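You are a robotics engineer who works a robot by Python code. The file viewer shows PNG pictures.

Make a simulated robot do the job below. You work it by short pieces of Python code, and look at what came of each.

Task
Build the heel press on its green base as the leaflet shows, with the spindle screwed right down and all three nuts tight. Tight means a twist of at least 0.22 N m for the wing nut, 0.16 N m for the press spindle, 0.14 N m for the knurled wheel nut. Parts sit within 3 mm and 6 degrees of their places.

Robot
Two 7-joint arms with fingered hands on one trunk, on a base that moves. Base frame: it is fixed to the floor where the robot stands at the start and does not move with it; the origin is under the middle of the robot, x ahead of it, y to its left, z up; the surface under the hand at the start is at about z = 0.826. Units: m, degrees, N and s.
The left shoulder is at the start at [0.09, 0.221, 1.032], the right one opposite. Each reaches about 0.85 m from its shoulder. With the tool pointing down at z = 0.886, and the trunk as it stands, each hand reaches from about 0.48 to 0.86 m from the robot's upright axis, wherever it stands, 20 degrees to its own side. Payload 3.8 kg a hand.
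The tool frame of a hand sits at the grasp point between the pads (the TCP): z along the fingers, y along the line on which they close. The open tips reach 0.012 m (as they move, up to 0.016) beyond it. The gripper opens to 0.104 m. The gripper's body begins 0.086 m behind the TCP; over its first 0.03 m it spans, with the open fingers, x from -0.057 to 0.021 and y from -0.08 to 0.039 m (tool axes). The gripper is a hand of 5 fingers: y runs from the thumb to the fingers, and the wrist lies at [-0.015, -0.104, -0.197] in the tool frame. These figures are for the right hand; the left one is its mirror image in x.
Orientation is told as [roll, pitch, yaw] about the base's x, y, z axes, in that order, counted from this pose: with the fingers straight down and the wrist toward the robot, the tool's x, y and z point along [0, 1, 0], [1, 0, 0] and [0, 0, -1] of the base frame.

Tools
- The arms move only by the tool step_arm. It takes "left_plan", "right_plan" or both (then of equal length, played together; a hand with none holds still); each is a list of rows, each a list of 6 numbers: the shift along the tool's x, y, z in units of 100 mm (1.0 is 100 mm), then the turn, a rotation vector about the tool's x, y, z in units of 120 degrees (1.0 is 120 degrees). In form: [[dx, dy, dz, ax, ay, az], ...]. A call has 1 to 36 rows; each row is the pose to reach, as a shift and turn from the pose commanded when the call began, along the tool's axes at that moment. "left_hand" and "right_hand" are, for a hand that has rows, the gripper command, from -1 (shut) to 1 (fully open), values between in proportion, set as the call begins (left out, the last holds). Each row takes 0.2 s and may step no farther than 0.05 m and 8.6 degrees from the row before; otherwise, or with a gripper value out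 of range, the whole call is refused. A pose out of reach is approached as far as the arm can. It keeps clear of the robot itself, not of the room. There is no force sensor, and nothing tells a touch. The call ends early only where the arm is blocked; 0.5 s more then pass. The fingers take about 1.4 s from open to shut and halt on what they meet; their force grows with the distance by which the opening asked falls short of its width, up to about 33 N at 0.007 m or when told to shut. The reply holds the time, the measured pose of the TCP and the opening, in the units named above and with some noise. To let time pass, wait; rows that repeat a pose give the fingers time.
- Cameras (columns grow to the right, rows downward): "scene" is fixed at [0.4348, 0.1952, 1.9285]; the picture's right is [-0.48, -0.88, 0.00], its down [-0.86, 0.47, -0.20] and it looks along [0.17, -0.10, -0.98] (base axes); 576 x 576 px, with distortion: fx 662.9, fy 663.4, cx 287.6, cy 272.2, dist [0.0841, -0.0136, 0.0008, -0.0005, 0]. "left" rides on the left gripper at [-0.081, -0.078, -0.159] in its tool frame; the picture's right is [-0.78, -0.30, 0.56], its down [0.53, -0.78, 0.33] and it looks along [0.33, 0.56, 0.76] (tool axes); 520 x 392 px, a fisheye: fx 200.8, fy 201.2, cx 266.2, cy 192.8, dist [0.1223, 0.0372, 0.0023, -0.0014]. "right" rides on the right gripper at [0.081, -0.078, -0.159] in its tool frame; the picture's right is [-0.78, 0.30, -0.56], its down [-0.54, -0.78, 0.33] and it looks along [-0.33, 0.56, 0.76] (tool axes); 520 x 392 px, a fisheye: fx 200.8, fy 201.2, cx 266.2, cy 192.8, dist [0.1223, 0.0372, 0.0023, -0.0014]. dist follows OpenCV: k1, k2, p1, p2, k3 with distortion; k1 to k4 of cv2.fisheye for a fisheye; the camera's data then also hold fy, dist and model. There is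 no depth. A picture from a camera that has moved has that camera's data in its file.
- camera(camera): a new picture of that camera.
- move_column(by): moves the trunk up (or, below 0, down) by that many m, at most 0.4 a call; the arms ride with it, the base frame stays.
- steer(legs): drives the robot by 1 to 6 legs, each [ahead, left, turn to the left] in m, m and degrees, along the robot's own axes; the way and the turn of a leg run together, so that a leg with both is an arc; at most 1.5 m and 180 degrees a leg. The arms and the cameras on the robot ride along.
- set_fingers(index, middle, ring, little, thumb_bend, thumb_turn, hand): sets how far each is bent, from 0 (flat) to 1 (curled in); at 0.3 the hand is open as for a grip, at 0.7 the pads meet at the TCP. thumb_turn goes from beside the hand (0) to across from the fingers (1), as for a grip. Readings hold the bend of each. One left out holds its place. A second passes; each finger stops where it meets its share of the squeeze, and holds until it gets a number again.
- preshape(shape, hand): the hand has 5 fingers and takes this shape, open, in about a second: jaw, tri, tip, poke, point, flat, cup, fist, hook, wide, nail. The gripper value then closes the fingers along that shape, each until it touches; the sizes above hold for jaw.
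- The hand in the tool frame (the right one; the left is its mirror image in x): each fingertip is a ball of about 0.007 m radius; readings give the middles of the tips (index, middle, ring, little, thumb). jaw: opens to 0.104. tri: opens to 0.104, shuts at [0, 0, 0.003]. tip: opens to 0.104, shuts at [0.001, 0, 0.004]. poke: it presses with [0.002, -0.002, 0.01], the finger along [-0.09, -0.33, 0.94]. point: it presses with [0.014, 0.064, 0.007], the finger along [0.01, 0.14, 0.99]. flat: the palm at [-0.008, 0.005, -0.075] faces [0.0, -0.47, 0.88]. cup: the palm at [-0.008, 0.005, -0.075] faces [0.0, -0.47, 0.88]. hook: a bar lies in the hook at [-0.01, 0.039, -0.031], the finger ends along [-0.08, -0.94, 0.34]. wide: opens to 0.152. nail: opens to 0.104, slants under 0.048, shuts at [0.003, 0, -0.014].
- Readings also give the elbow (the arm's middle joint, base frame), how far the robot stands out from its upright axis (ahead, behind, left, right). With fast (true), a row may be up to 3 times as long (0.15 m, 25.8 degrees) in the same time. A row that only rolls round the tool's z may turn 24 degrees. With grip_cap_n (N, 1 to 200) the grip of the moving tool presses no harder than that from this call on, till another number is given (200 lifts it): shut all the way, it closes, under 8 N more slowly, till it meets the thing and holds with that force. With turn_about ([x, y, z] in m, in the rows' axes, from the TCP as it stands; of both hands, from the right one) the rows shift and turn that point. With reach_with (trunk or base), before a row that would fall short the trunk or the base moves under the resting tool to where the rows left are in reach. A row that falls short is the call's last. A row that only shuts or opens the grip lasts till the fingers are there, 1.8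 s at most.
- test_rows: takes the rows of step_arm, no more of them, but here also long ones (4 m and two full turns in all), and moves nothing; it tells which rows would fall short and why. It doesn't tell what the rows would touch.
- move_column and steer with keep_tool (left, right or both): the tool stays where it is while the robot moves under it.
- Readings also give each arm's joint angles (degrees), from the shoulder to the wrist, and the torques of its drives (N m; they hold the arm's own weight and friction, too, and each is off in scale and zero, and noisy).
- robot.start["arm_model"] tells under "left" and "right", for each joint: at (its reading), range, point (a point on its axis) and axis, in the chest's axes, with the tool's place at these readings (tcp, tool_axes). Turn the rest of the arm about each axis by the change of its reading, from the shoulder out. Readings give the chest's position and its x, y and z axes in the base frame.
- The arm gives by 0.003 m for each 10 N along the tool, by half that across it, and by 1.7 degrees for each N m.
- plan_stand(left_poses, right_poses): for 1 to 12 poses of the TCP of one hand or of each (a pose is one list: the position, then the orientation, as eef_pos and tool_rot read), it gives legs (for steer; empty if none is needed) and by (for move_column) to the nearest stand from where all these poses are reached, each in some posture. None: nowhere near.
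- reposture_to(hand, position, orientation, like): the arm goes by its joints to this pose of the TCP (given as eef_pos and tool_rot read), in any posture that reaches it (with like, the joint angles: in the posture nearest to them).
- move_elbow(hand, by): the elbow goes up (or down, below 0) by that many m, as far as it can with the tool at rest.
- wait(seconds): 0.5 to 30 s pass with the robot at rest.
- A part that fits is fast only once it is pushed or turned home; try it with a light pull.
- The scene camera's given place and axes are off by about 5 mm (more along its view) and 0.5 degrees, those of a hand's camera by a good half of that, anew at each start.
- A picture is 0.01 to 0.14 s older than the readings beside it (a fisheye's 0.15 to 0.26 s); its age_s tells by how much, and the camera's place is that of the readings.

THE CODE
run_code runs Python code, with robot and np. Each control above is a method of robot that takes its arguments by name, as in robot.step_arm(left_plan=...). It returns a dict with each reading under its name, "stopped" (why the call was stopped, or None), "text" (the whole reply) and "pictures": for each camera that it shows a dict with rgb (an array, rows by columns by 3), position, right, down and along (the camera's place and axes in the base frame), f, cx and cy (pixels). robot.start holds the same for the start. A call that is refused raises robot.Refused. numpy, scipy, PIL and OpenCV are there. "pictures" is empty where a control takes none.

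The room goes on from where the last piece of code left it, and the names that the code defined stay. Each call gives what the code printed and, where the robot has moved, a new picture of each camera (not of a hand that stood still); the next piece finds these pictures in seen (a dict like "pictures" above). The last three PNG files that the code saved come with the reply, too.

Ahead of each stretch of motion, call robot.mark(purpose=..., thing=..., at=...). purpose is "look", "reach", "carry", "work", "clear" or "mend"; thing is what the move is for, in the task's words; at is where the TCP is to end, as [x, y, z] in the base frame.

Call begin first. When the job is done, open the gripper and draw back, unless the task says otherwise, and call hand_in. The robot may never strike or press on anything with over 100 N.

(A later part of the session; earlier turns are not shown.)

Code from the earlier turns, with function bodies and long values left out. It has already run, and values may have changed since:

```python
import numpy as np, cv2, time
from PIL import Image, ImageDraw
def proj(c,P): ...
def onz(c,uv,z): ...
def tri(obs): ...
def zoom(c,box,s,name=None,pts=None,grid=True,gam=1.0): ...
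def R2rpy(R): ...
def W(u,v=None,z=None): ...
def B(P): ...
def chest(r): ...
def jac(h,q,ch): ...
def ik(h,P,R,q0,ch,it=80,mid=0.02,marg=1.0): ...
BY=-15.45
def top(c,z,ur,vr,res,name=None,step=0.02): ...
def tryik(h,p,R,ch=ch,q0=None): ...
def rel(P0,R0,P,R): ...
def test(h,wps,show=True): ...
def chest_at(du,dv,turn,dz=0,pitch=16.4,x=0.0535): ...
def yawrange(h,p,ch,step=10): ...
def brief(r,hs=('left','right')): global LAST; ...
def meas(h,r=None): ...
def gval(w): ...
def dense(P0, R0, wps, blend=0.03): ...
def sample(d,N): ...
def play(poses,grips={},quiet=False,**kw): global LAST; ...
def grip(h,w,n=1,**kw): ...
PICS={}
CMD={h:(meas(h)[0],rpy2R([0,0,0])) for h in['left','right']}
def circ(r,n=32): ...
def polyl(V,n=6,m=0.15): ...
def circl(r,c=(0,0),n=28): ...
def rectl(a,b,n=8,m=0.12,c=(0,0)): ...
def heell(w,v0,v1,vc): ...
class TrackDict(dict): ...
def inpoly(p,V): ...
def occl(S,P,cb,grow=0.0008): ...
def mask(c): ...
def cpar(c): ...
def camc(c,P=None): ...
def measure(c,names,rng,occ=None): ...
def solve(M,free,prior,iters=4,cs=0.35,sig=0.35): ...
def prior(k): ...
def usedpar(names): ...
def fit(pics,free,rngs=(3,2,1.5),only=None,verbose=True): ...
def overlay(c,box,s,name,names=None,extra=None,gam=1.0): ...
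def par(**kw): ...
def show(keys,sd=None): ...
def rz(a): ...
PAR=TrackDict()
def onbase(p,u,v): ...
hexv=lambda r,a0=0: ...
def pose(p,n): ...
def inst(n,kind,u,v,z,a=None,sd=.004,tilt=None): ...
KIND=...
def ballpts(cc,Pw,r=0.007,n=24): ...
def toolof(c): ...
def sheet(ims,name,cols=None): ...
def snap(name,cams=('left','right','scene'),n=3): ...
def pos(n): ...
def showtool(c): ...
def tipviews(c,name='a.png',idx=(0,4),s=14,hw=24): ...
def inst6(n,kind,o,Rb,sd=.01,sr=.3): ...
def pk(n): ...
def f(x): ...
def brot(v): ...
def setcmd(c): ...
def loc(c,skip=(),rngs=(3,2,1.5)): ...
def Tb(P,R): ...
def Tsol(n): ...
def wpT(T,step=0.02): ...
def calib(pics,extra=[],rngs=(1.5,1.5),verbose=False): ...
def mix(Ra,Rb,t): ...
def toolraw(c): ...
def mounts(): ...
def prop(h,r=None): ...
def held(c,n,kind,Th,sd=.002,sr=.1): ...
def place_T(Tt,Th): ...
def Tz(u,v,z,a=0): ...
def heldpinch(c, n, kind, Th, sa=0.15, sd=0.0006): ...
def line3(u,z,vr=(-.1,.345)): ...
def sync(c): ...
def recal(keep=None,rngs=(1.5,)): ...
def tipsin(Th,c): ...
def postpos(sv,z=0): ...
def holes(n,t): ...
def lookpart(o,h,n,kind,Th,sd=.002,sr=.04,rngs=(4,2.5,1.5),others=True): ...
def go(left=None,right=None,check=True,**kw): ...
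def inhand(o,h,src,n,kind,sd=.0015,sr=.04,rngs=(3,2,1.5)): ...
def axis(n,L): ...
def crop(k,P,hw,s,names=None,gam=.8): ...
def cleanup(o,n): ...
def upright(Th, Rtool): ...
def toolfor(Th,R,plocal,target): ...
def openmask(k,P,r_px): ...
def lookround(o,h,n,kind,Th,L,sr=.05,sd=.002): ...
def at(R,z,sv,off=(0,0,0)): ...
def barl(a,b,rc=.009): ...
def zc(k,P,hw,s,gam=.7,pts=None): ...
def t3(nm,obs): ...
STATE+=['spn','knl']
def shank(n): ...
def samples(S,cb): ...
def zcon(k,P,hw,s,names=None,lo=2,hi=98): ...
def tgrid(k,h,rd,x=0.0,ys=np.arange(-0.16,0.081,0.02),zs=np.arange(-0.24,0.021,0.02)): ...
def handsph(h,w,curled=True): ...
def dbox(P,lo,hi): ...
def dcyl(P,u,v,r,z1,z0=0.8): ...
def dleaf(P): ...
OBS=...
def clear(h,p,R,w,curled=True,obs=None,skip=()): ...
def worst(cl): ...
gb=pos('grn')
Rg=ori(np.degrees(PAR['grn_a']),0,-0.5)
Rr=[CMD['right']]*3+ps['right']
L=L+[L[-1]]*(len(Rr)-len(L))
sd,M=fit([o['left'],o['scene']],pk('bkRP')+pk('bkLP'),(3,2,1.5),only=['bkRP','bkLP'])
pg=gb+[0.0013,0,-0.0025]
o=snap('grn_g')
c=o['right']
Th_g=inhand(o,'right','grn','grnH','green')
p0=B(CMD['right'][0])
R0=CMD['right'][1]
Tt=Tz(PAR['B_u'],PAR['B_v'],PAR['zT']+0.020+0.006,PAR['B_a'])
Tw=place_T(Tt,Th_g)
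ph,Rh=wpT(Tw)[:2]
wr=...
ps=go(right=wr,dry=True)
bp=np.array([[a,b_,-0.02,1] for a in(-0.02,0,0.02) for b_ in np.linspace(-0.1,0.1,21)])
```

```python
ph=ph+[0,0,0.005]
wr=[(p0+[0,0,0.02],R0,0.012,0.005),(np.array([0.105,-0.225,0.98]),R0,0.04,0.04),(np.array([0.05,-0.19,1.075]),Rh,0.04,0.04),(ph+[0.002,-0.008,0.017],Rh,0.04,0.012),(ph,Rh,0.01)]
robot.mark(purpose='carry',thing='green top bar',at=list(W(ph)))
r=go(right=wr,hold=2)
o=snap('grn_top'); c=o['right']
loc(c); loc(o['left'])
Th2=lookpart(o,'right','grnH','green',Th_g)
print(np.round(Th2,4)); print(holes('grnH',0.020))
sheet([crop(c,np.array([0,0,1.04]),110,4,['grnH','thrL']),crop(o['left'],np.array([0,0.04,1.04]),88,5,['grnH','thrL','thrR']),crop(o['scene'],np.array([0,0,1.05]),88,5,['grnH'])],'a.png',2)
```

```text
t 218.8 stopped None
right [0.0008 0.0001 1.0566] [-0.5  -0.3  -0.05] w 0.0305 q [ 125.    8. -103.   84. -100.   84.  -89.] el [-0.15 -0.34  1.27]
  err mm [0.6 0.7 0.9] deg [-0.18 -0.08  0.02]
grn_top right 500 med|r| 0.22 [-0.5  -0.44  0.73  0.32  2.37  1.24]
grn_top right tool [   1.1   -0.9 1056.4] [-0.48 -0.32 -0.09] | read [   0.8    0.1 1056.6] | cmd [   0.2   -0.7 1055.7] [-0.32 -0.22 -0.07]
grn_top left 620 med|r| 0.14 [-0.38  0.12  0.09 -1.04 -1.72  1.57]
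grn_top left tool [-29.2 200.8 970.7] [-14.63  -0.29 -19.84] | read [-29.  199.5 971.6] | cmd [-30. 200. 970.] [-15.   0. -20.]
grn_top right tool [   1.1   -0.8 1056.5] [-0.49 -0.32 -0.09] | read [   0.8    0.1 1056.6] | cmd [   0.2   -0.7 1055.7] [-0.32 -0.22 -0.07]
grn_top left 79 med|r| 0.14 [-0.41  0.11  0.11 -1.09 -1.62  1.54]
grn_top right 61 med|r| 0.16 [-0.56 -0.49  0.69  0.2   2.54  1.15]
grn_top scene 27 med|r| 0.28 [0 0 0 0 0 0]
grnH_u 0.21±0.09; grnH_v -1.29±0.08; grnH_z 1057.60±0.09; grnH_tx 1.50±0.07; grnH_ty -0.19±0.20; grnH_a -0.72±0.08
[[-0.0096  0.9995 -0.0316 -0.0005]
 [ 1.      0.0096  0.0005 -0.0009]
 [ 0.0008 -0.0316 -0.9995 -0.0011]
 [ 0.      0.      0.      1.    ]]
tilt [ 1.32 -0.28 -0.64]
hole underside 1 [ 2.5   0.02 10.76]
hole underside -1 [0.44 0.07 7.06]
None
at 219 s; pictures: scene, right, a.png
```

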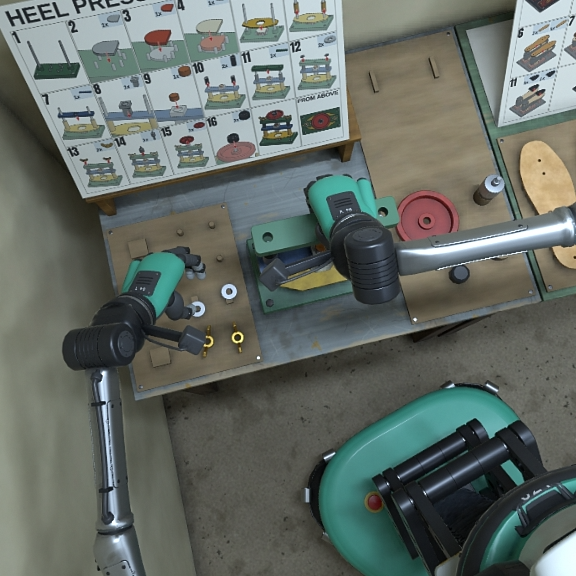

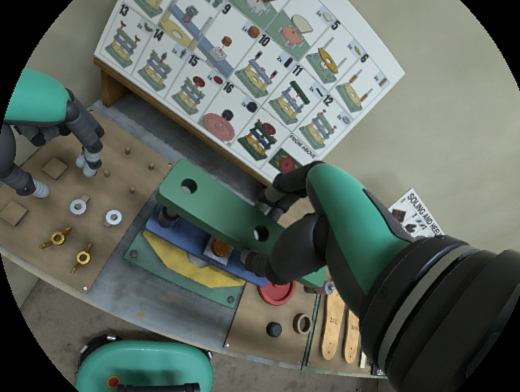

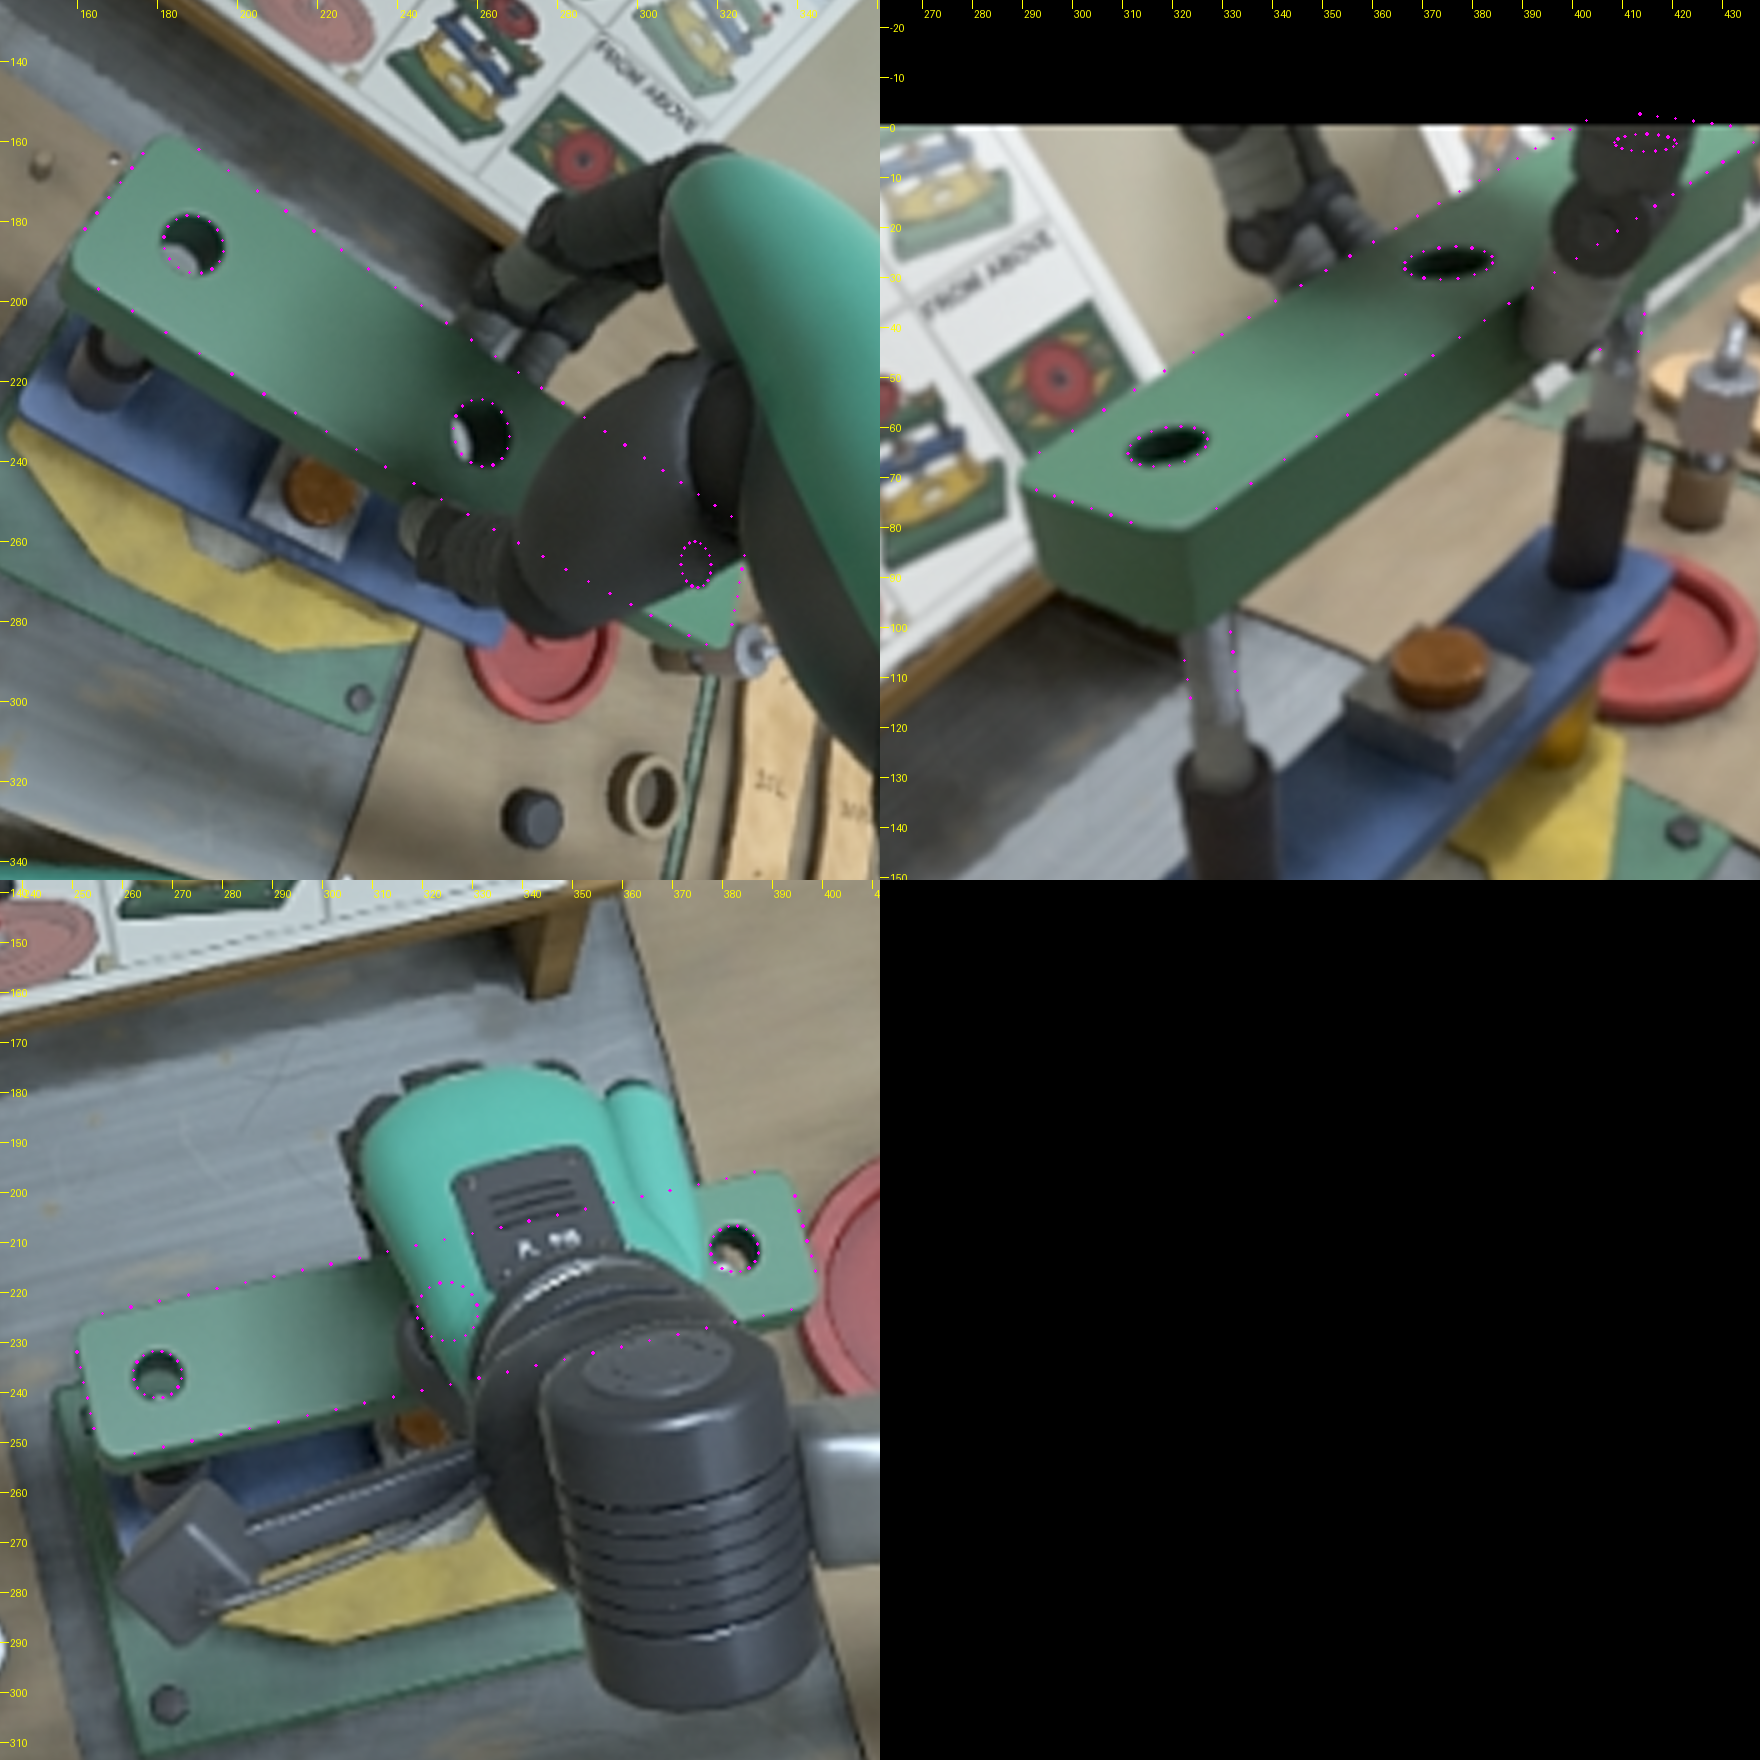

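```python
sync(c); Th_g=Th2
def barpose(zb): return wpT(place_T(Tz(PAR['B_u'],PAR['B_v'],zb+0.020,PAR['B_a']),Th_g))[:2]
pA,Rh=barpose(1.033); pB,_=barpose(1.022); pC,_=barpose(1.008)
robot.mark(purpose='carry',thing='green top bar',at=list(W(barpose(0.9855)[0])))
print(LAST['right_joint torques'])
r=go(right=[(pA,Rh,0.003,0.0),(pB,Rh,0.004,0),(pC,Rh,0.007)],hold=2)
print(LAST['right_joint torques'])
o=snap('grn_in'); c=o['right']
loc(c); loc(o['left'])
Th2=lookpart(o,'right','grnH','green',Th_g)
print(np.round(Th2,4)); print(holes('grnH',0.020))
sheet([crop(c,np.array([0,0,1.02]),110,4,['grnH','thrL']),crop(o['left'],np.array([0,0.04,1.02]),88,5,['grnH','thrL','thrR'])],'a.png',2)
```

```text
[22.59, 4.18, 9.33, -5.21, -1.73, 0.04, 0.02]
t 220.7 stopped None
right [-0.0021 -0.0012  1.0264] [-1.5   0.    0.55] w 0.0305 q [ 123.    8. -105.   86. -102.   83.  -88.] el [-0.14 -0.33  1.26]
  err mm [-1.9 -0.7 -0.4] deg [ 0.31  0.03 -0.1 ]
[22.01, 4.45, 9.37, -4.94, -1.76, 0.0, -0.01]
grn_in right 438 med|r| 0.20 [-0.09 -0.77  0.29 -0.37  1.29  0.18]
grn_in right tool [  -1.6   -0.7 1027.9] [-1.54  0.    0.41] | read [  -2.1   -1.2 1026.4] | cmd [  -0.2   -0.4 1026.8] [-1.81 -0.03  0.65]
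grn_in left 588 med|r| 0.16 [-0.51  0.1   0.45 -1.1  -1.57  1.12]
grn_in left tool [-29.  200.9 970.6] [-14.64  -0.29 -19.82] | read [-29.1 199.5 971.6] | cmd [-30. 200. 970.] [-15.   0. -20.]
grn_in right tool [  -1.6   -0.7 1027.9] [-1.54  0.    0.41] | read [  -2.1   -1.2 1026.4] | cmd [  -0.2   -0.4 1026.8] [-1.81 -0.03  0.65]
grn_in left 83 med|r| 0.22 [-0.54  0.1   0.47 -1.1  -1.47  1.14]
grn_in right 61 med|r| 0.20 [-0.11 -0.78  0.29 -0.39  1.32  0.16]
grn_in scene 28 med|r| 0.46 [0 0 0 0 0 0]
grnH_u -2.57±0.09; grnH_v -1.18±0.08; grnH_z 1028.88±0.11; grnH_tx -0.02±0.08; grnH_ty -0.21±0.24; grnH_a 0.06±0.08
[[-0.0088  0.9995 -0.0313 -0.0005]
 [ 1.      0.0087 -0.0032 -0.0009]
 [-0.0029 -0.0313 -0.9995 -0.0009]
 [ 0.      0.      0.      1.    ]]
tilt [ 0.25 -0.18 -0.08]
hole underside 1 [ -1.09  -0.22 -19.47]
hole underside -1 [ -1.6   -0.22 -20.17]
None
at 221 s; pictures: scene, right, a.png
```

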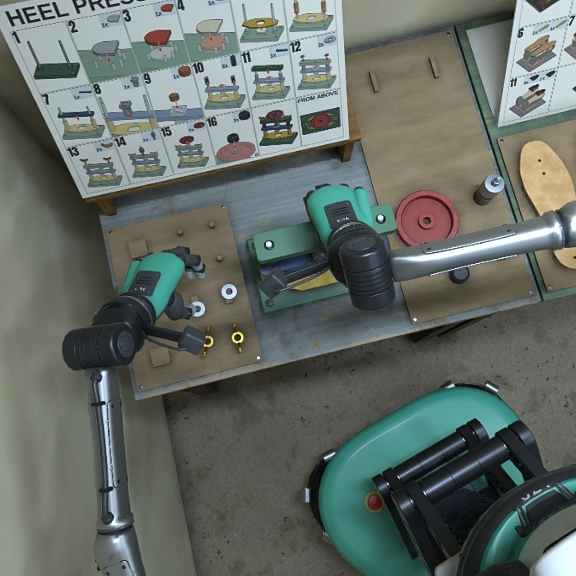

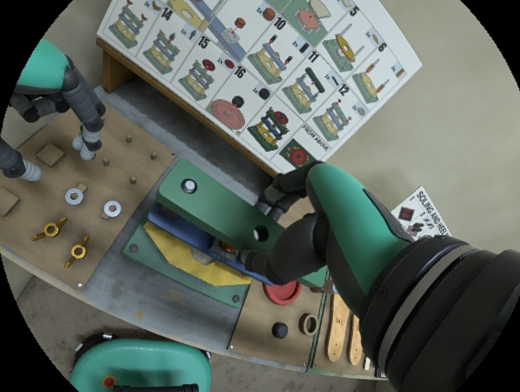

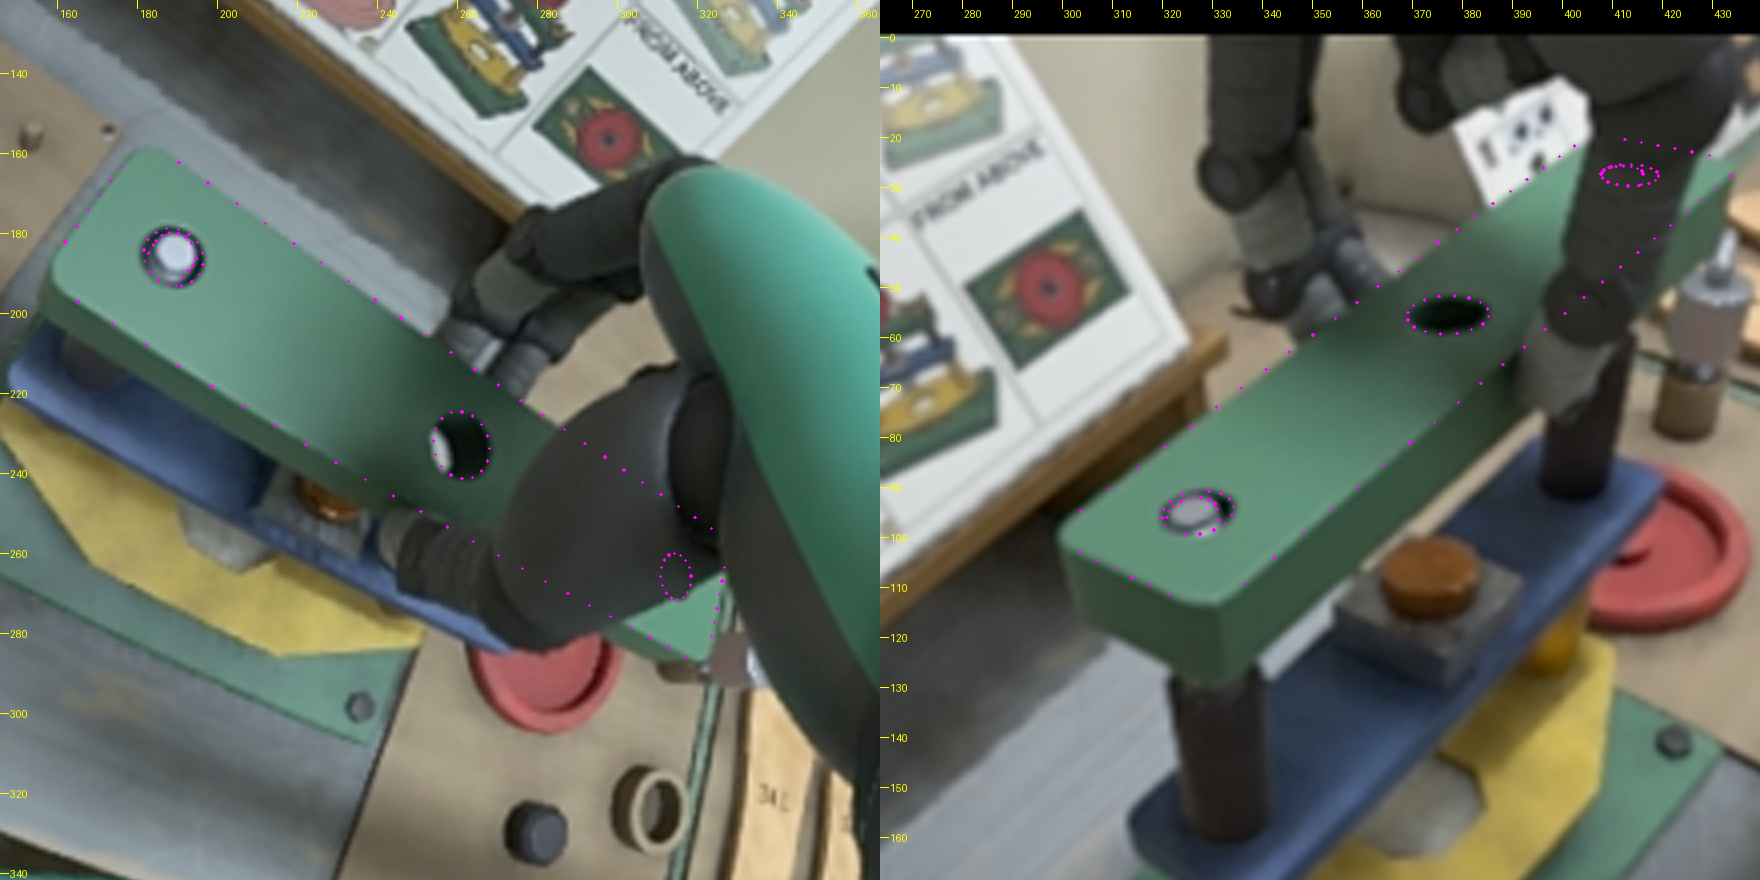

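```python
sync(c); Th_g=Th2
pA,Rh=barpose(1.004); pB,_=barpose(0.996); pC,_=barpose(0.9848)
r=go(right=[(pA,Rh,0.003,0.0),(pB,Rh,0.004,0),(pC,Rh,0.005)],hold=2)
print(LAST['right_joint torques'])
o=snap('grn_dn'); c=o['right']
loc(c); loc(o['left'])
Th2=lookpart(o,'right','grnH','green',Th_g)
print(np.round(Th2,4)); print(holes('grnH',0.020))
sheet([crop(c,np.array([0,0,1.0]),110,4,['grnH','thrL']),crop(o['left'],np.array([0,0.04,1.0]),88,5,['grnH','thrL','thrR'])],'a.png',2)
```

```text
t 222.4 stopped None
right [ 0.0005 -0.0001  1.0043] [-2.    0.2   0.85] w 0.0304 q [ 121.    8. -107.   86. -103.   81.  -87.] el [-0.14 -0.33  1.25]
  err mm [0.7 0.2 0.5] deg [-0.21  0.01  0.25]
[22.49, 3.81, 9.37, -4.92, -1.78, 0.09, -0.02]
grn_dn right 415 med|r| 0.21 [ 1.31  0.26 -0.07 -0.66  0.08 -0.25]
grn_dn right tool [   0.1   -1.  1003.8] [-2.02  0.2   0.87] | read [   0.5   -0.1 1004.3] | cmd [  -0.2   -0.3 1003.8] [-1.79  0.18  0.6 ]
grn_dn left 511 med|r| 0.16 [-0.48  0.29  0.31 -0.96 -1.7   1.28]
grn_dn left tool [-29.2 201.  970.6] [-14.63  -0.3  -19.83] | read [-29.1 199.5 971.6] | cmd [-30. 200. 970.] [-15.   0. -20.]
grn_dn right tool [   0.    -1.  1003.8] [-2.01  0.19  0.87] | read [   0.5   -0.1 1004.3] | cmd [  -0.2   -0.3 1003.8] [-1.79  0.18  0.6 ]
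grn_dn left 72 med|r| 0.27 [-0.39  0.47  0.4  -0.51 -1.84  1.3 ]
grn_dn right 56 med|r| 0.20 [ 1.33  0.3  -0.07 -0.57  0.06 -0.17]
grn_dn scene 21 med|r| 0.40 [0 0 0 0 0 0]
grnH_u -1.31±0.11; grnH_v -0.57±0.08; grnH_z 1005.28±0.14; grnH_tx 0.14±0.11; grnH_ty 0.24±0.31; grnH_a -0.02±0.09
[[-0.009   0.9994 -0.0338  0.0004]
 [ 1.      0.009   0.0009 -0.0014]
 [ 0.0012 -0.0338 -0.9994 -0.0015]
 [ 0.      0.      0.      1.    ]]
tilt [-0.08  0.24  0.35]
hole underside 1 [ -0.58   0.27 -43.52]
hole underside -1 [  0.11   0.28 -43.3 ]
None
at 222 s; pictures: scene, right, a.png
```

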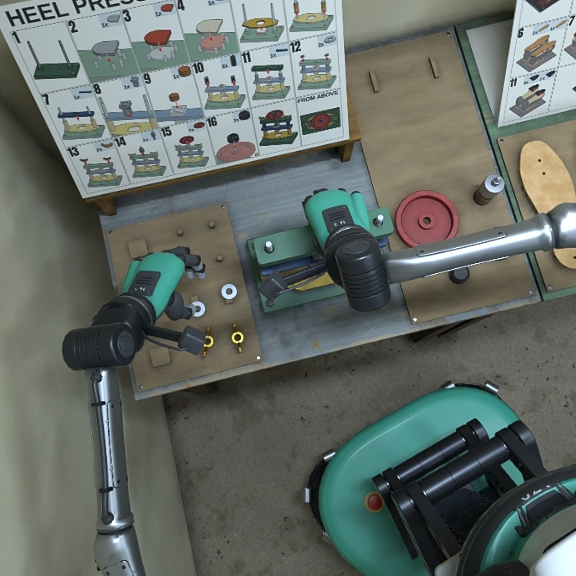

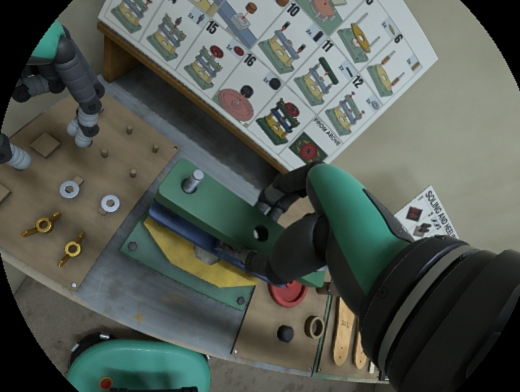

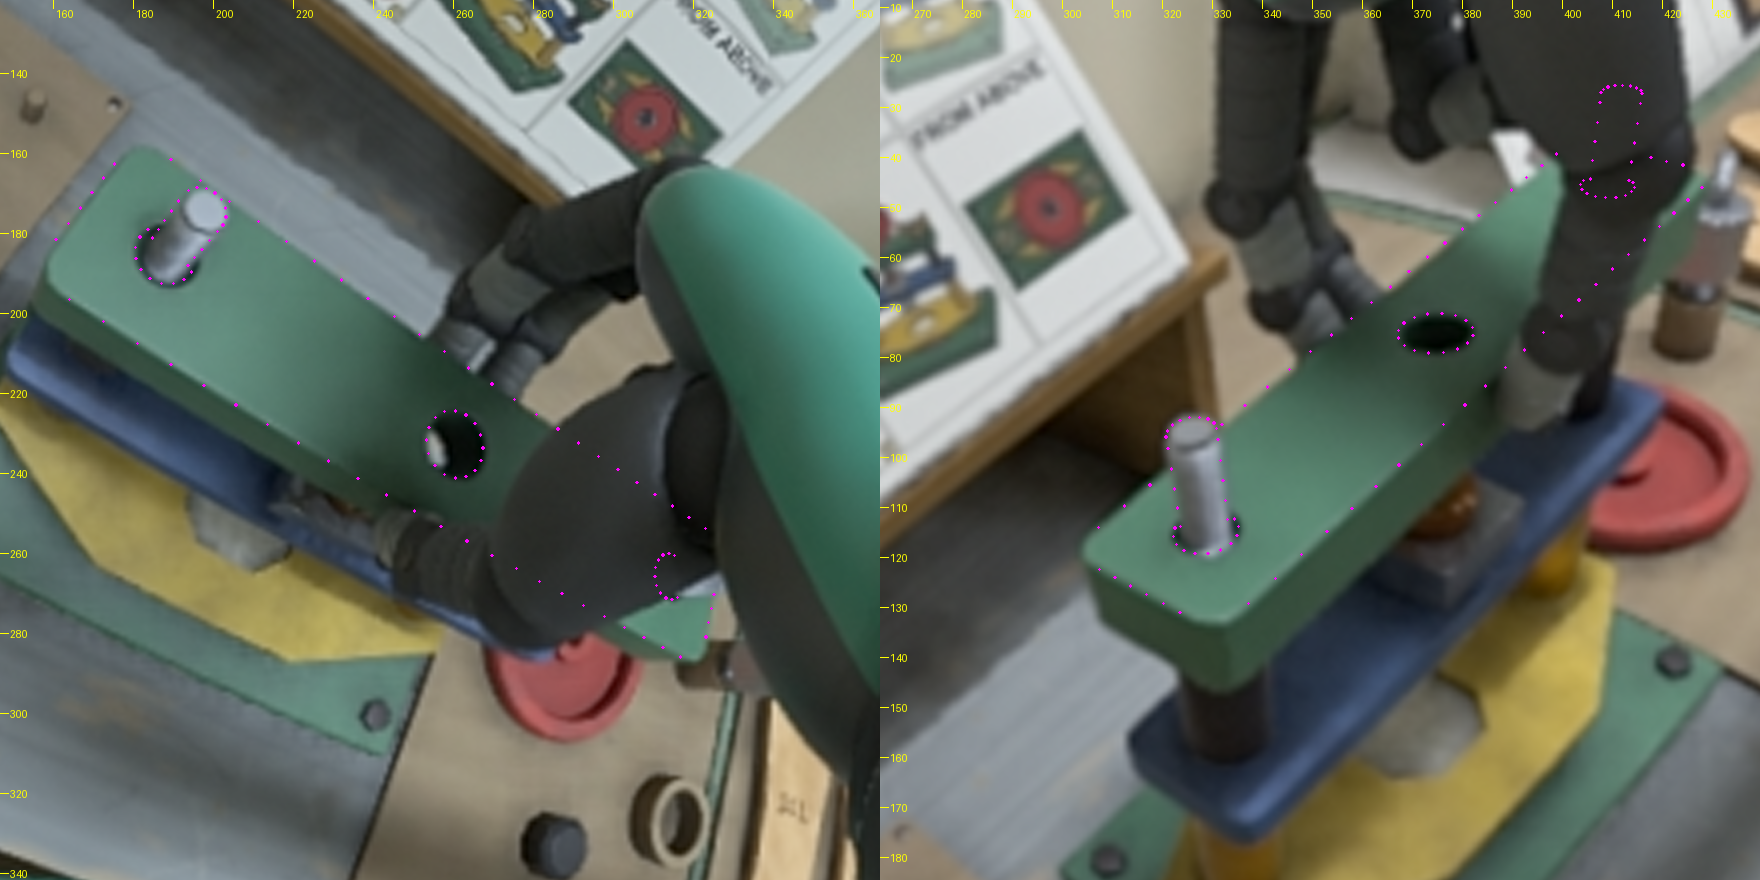

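```python
ims=[]
for key in [('bk2_g','left'),('bk1_g','left'),('grn_dn','left')]:
    k=PICS[key]
    for n in ['wa2','wa1']:
        ims.append(crop(k,pos(n),25,12,[n]))
sheet(ims,'a.png',3)
ims=[]
for key in [('bk2_g','left'),('grn_dn','left'),('br2_top','right')]:
    k=PICS[key]
    for n in ['wn2','wn1']:
        ims.append(crop(k,pos(n),37,8,[n]))
sheet(ims,'b.png',3)
print(KIND.keys())
print([ (k,round(v*1000,2)) for k,v in PAR.items() if k[:2] in('wa','wn','wi','sp','wh','kn','ws')])
```

```text
dict_keys(['heel', 'brass', 'black', 'washer', 'wing', 'yellow', 'blue', 'green', 'wheel', 'orange', 'ram', 'heel2', 'yellow_b', 'blue_b', 'green_b', 'spin', 'knurl'])
[('white_u', np.float64(-92.71)), ('white_v', np.float64(288.57)), ('white_z', np.float64(838.64)), ('white_a', np.float64(0.11)), ('wa1_u', np.float64(-31.64)), ('wa1_v', np.float64(213.19)), ('wa1_z', np.float64(835.19)), ('wa2_u', np.float64(-15.51)), ('wa2_v', np.float64(156.06)), ('wa2_z', np.float64(835.25)), ('wn1_u', np.float64(-87.98)), ('wn1_v', np.float64(207.91)), ('wn1_z', np.float64(835.87)), ('wn2_u', np.float64(-93.63)), ('wn2_v', np.float64(158.79)), ('wn2_z', np.float64(835.93)), ('whl_u', np.float64(23.42)), ('whl_v', np.float64(-195.01)), ('whl_z', np.float64(838.07)), ('white_h.left.c0', np.float64(0.77)), ('white_h.left.c1', np.float64(0.01)), ('white_h.left.c2', np.float64(-0.02)), ('white_h.left.c3', np.float64(-0.42)), ('white_h.left.c4', np.float64(0.83)), ('white_h.left.c5', np.float64(-0.34)), ('white_g.left.c0', np.float64(-0.09)), ('white_g.left.c1', np.float64(-0.06)), ('white_g.left.c2', np.float64(-0.04)), ('white_g.left.c3', np.float64(0.76)), ('white_g.left.c4', np.float64(0.27)), ('white_g.left.c5', np.float64(-0.43)), ('whG_u', np.float64(-0.32)), ('whG_v', np.float64(0.19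)), ('whG_z', np.float64(-0.35)), ('whG_tx', np.float64(-5.42)), ('whG_ty', np.float64(-0.72)), ('whG_a', np.float64(3.23)), ('white_nest.left.c0', np.float64(0.4)), ('white_nest.left.c1', np.float64(0.94)), ('white_nest.left.c2', np.float64(-0.93)), ('white_nest.left.c3', np.float64(-1.48)), ('white_nest.left.c4', np.float64(0.28)), ('white_nest.left.c5', np.float64(2.95)), ('whH_u', np.float64(-0.07)), ('whH_v', np.float64(-0.14)), ('whH_z', np.float64(-0.0)), ('whH_tx', np.float64(-5.47)), ('whH_ty', np.float64(-22.2)), ('whH_a', np.float64(-4.24)), ('whP_u', np.float64(-0.13)), ('whP_v', np.float64(0.4)), ('whP_z', np.float64(860.87)), ('whP_a', np.float64(-28.95)), ('spn_u', np.float64(44.51)), ('spn_v', np.float64(-301.18)), ('spn_z', np.float64(895.5)), ('knl_u', np.float64(-75.63)), ('knl_v', np.float64(-224.79)), ('knl_z', np.float64(842.41))]
at 222 s; pictures: a.png, b.png
```

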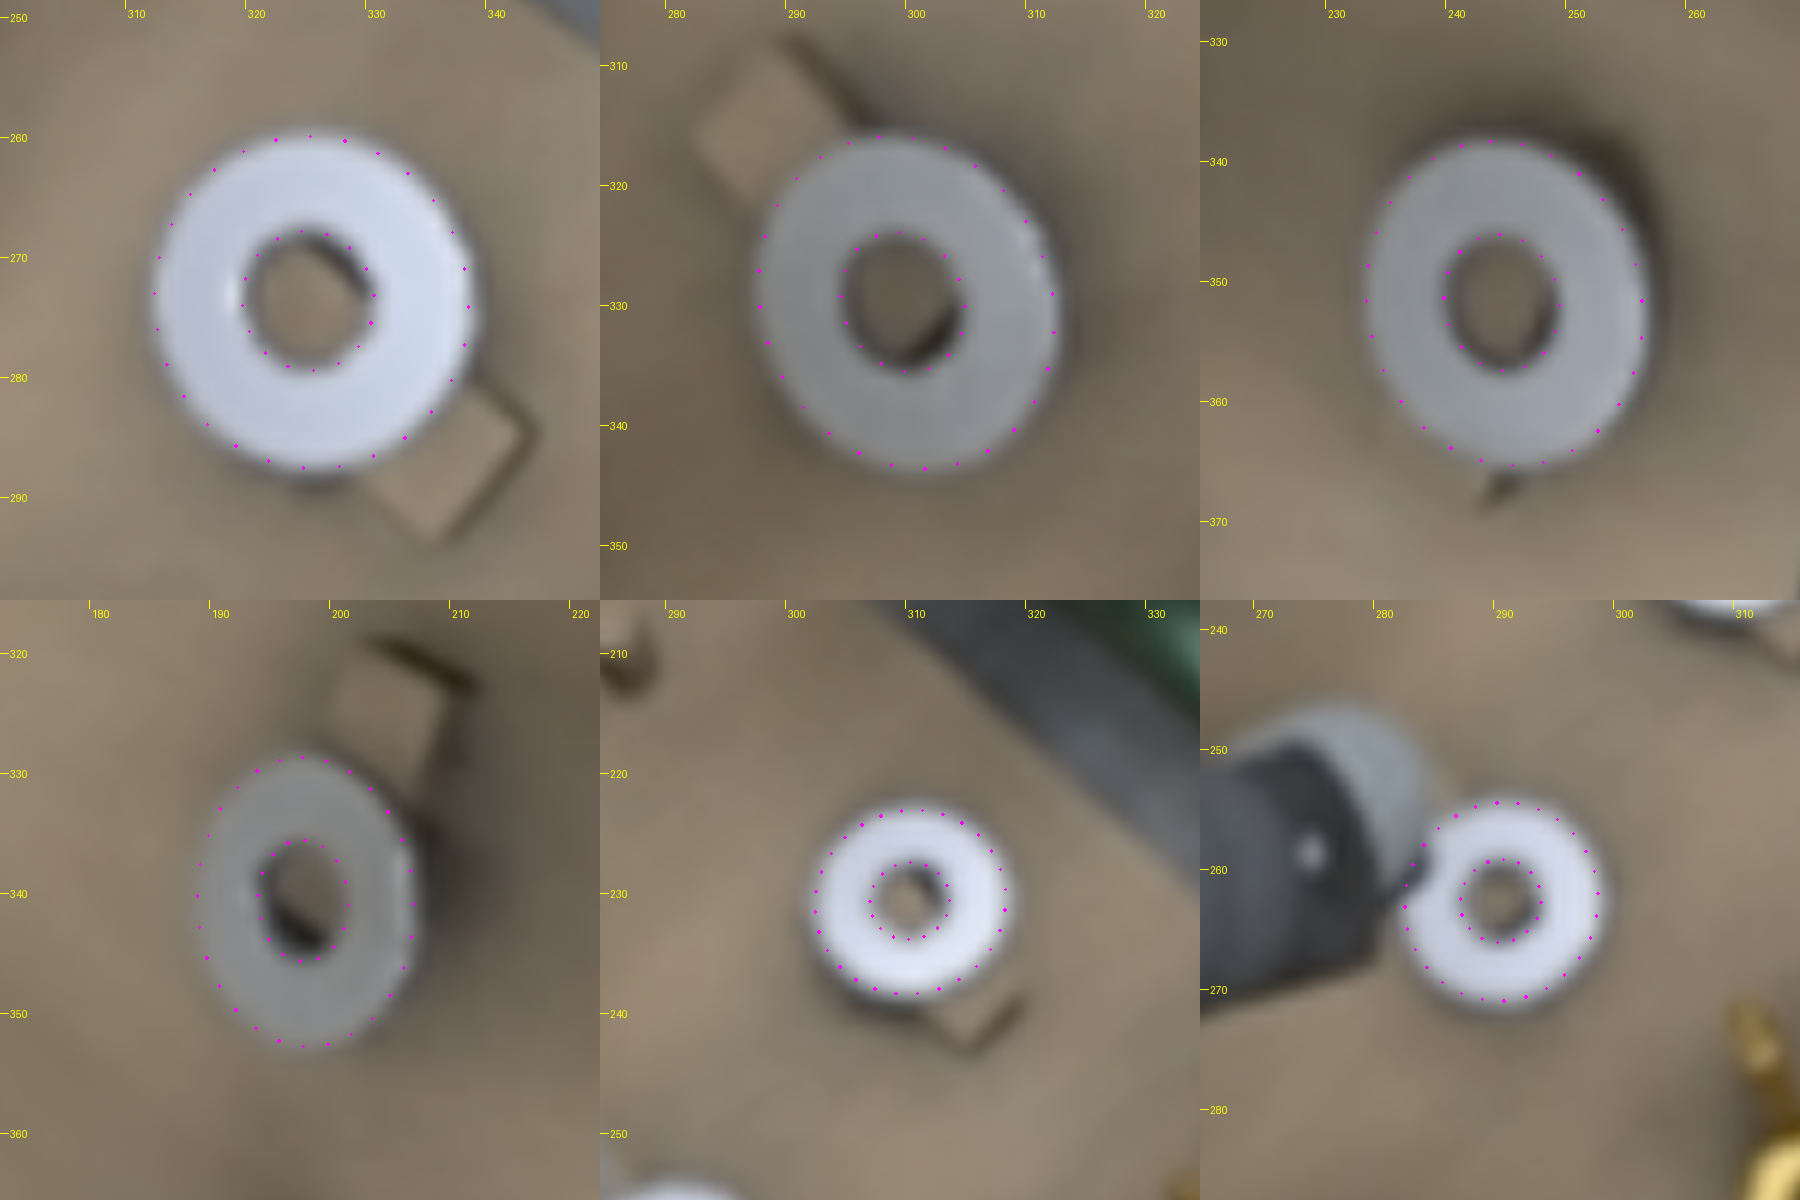

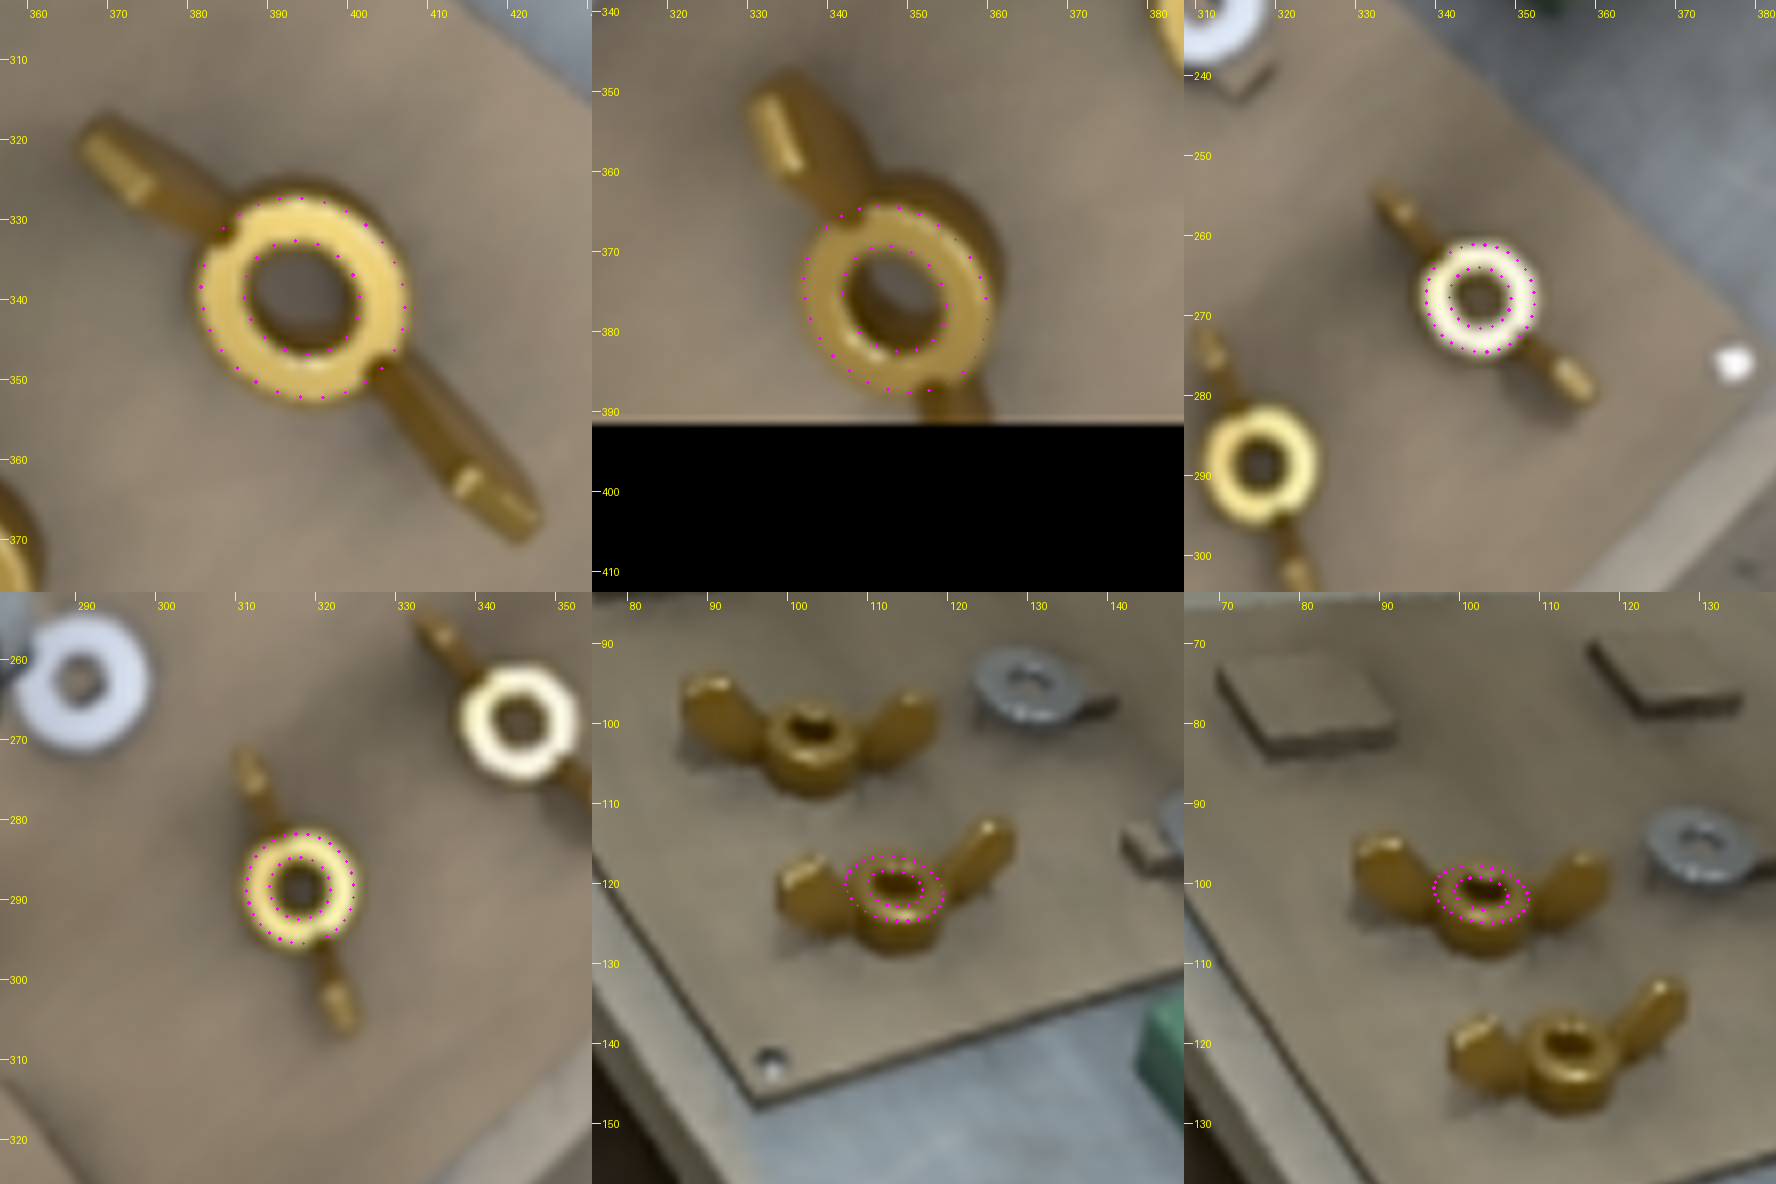

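```python
k=camc(PICS['bk2_g','left'])
for n,pts in [('wa2',[(344,285),(336,293.5),(339,280),(330,289),(325,268.5),(330,273)]),('wa1',[(289.5,308),(282.3,316),(295,315.5),(287.5,322),(300,334),(304,330)])]:
    print(n,np.round((B(onz(k,np.array(pts),0.832))-pos(n))*1000,1)[:,:2].tolist())
k2=camc(PICS['bk1_g','left'])
print(np.round((B(onz(k2,np.array([(202.5,319.5),(210,323.5),(207.5,331),(194.5,340),(199.5,344)]),0.832))-pos('wa1'))*1000,1)[:,:2].tolist())
# wing tips by triangulation
kr=camc(PICS['br2_top','right']); kl=camc(PICS['grn_dn','left'])
for nm,obs in [('wn2 far top',[(k,(373.3,326)),(kr,(125,113)),(kl,(336,257))]),('wn2 near top',[(k,(415,363)),(kr,(103,118)),(kl,(356,277))]),('wn1 far top',[(k,(336,359)),(kr,(115,96.8)),(kl,(312.3,275.3))]),('wn1 near top',[(kr,(91.5,95)),(kl,(322,302))])]:
    P,res_=tri(obs); print(nm,np.round((B(P)-pos(nm[:3]))*1000,1),res_)
for nm,kk,uv in [('wn2',k,(366.5,318.5)),('wn2',k,(423.3,368.7)),('wn1',kl,(310.5,271)),('wn1',kl,(324.5,306.5)),('wn2',kl,(332.5,253.3)),('wn2',kl,(360,280.5))]:
    d=(B(onz(kk,np.array(uv),0.845))-pos(nm))*1000; print(nm,np.round(d,1),np.round(np.hypot(*d[:2]),1),np.round(np.degrees(np.arctan2(d[1],d[0])),1))
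# side profile of wn1 from the low view
def rectify(kc,org,ex,ez,w=0.035,h0=-0.016,h1=0.022,s=14000):
    xs=np.arange(-w,w,1/s); zs=np.arange(h1,h0,-1/s); X,Zz=np.meshgrid(xs,zs)
    P=W(org+X[...,None]*ex+Zz[...,None]*ez); uv=proj(kc,P).astype(np.float32)
    im=cv2.remap(kc['rgb'].astype(np.float32),uv[...,0],uv[...,1],cv2.INTER_CUBIC); im=Image.fromarray((255*(np.clip(im,0,255)/255)**0.7).astype(np.uint8)); d=ImageDraw.Draw(im)
    for x in np.arange(-30,31,5): d.line([((x/1000+w)*s,0),((x/1000+w)*s,10)],fill='yellow'); d.text(((x/1000+w)*s+2,10),str(x),fill='yellow')
    for z in np.arange(-15,21,5): d.line([(0,(h1-z/1000)*s),(10,(h1-z/1000)*s)],fill='yellow'); d.text((12,(h1-z/1000)*s-5),str(z),fill='yellow')
    return im
ims=[]
for kk in [kr,camc(PICS['grn_dn','right'])]:
    for n,a in [('wn1',-19),('wn2',-1)]:
        ims.append(rectify(kk,pos(n),np.array([np.cos(np.radians(a)),np.sin(np.radians(a)),0]),np.array([0,0,1.])))
sheet(ims,'a.png',2)
```

```text
wa2 [[-19.4, -3.1], [-18.7, 7.7], [-13.1, -3.6], [-11.9, 8.5], [4.0, -2.9], [-2.5, -2.9]]
wa1 [[22.2, -5.5], [22.4, 6.5], [13.1, -4.6], [14.4, 6.3], [-2.4, 4.4], [-2.6, -1.6]]
[[22.3, 6.0], [22.8, -5.5], [14.0, -5.8], [-3.1, 6.7], [-3.7, -1.6]]
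wn2 far top [19.1  0.  11.9] [array([ 0.33, -0.18]), array([-0.16, -0.05]), array([-0.2 , -0.11])]
wn2 near top [-19.    0.1  11.2] [array([ 0.28, -0.08]), array([-0.2 , -0.03]), array([-0.2 , -0.18])]
wn1 far top [17.3 -7.5 12.2] [array([-0.78, -0.01]), array([-0.1 ,  0.07]), array([ 0.35, -0.07])]
wn1 near top [-17.4   7.3  11.1] [array([-0.27, -0.03]), array([-0.09, -0.31])]
wn2 [26.5  0.1  9.1] 26.5 0.3
wn2 [-26.   -0.1   9.1] 26.0 -179.8
wn1 [24.3 -9.1  9.1] 26.0 -20.6
wn1 [-24.2   9.1   9.1] 25.9 159.4
wn2 [26.5 -0.6  9.1] 26.5 -1.4
wn2 [-26.2  -0.6   9.1] 26.2 -178.8
at 222 s; pictures: a.png
```

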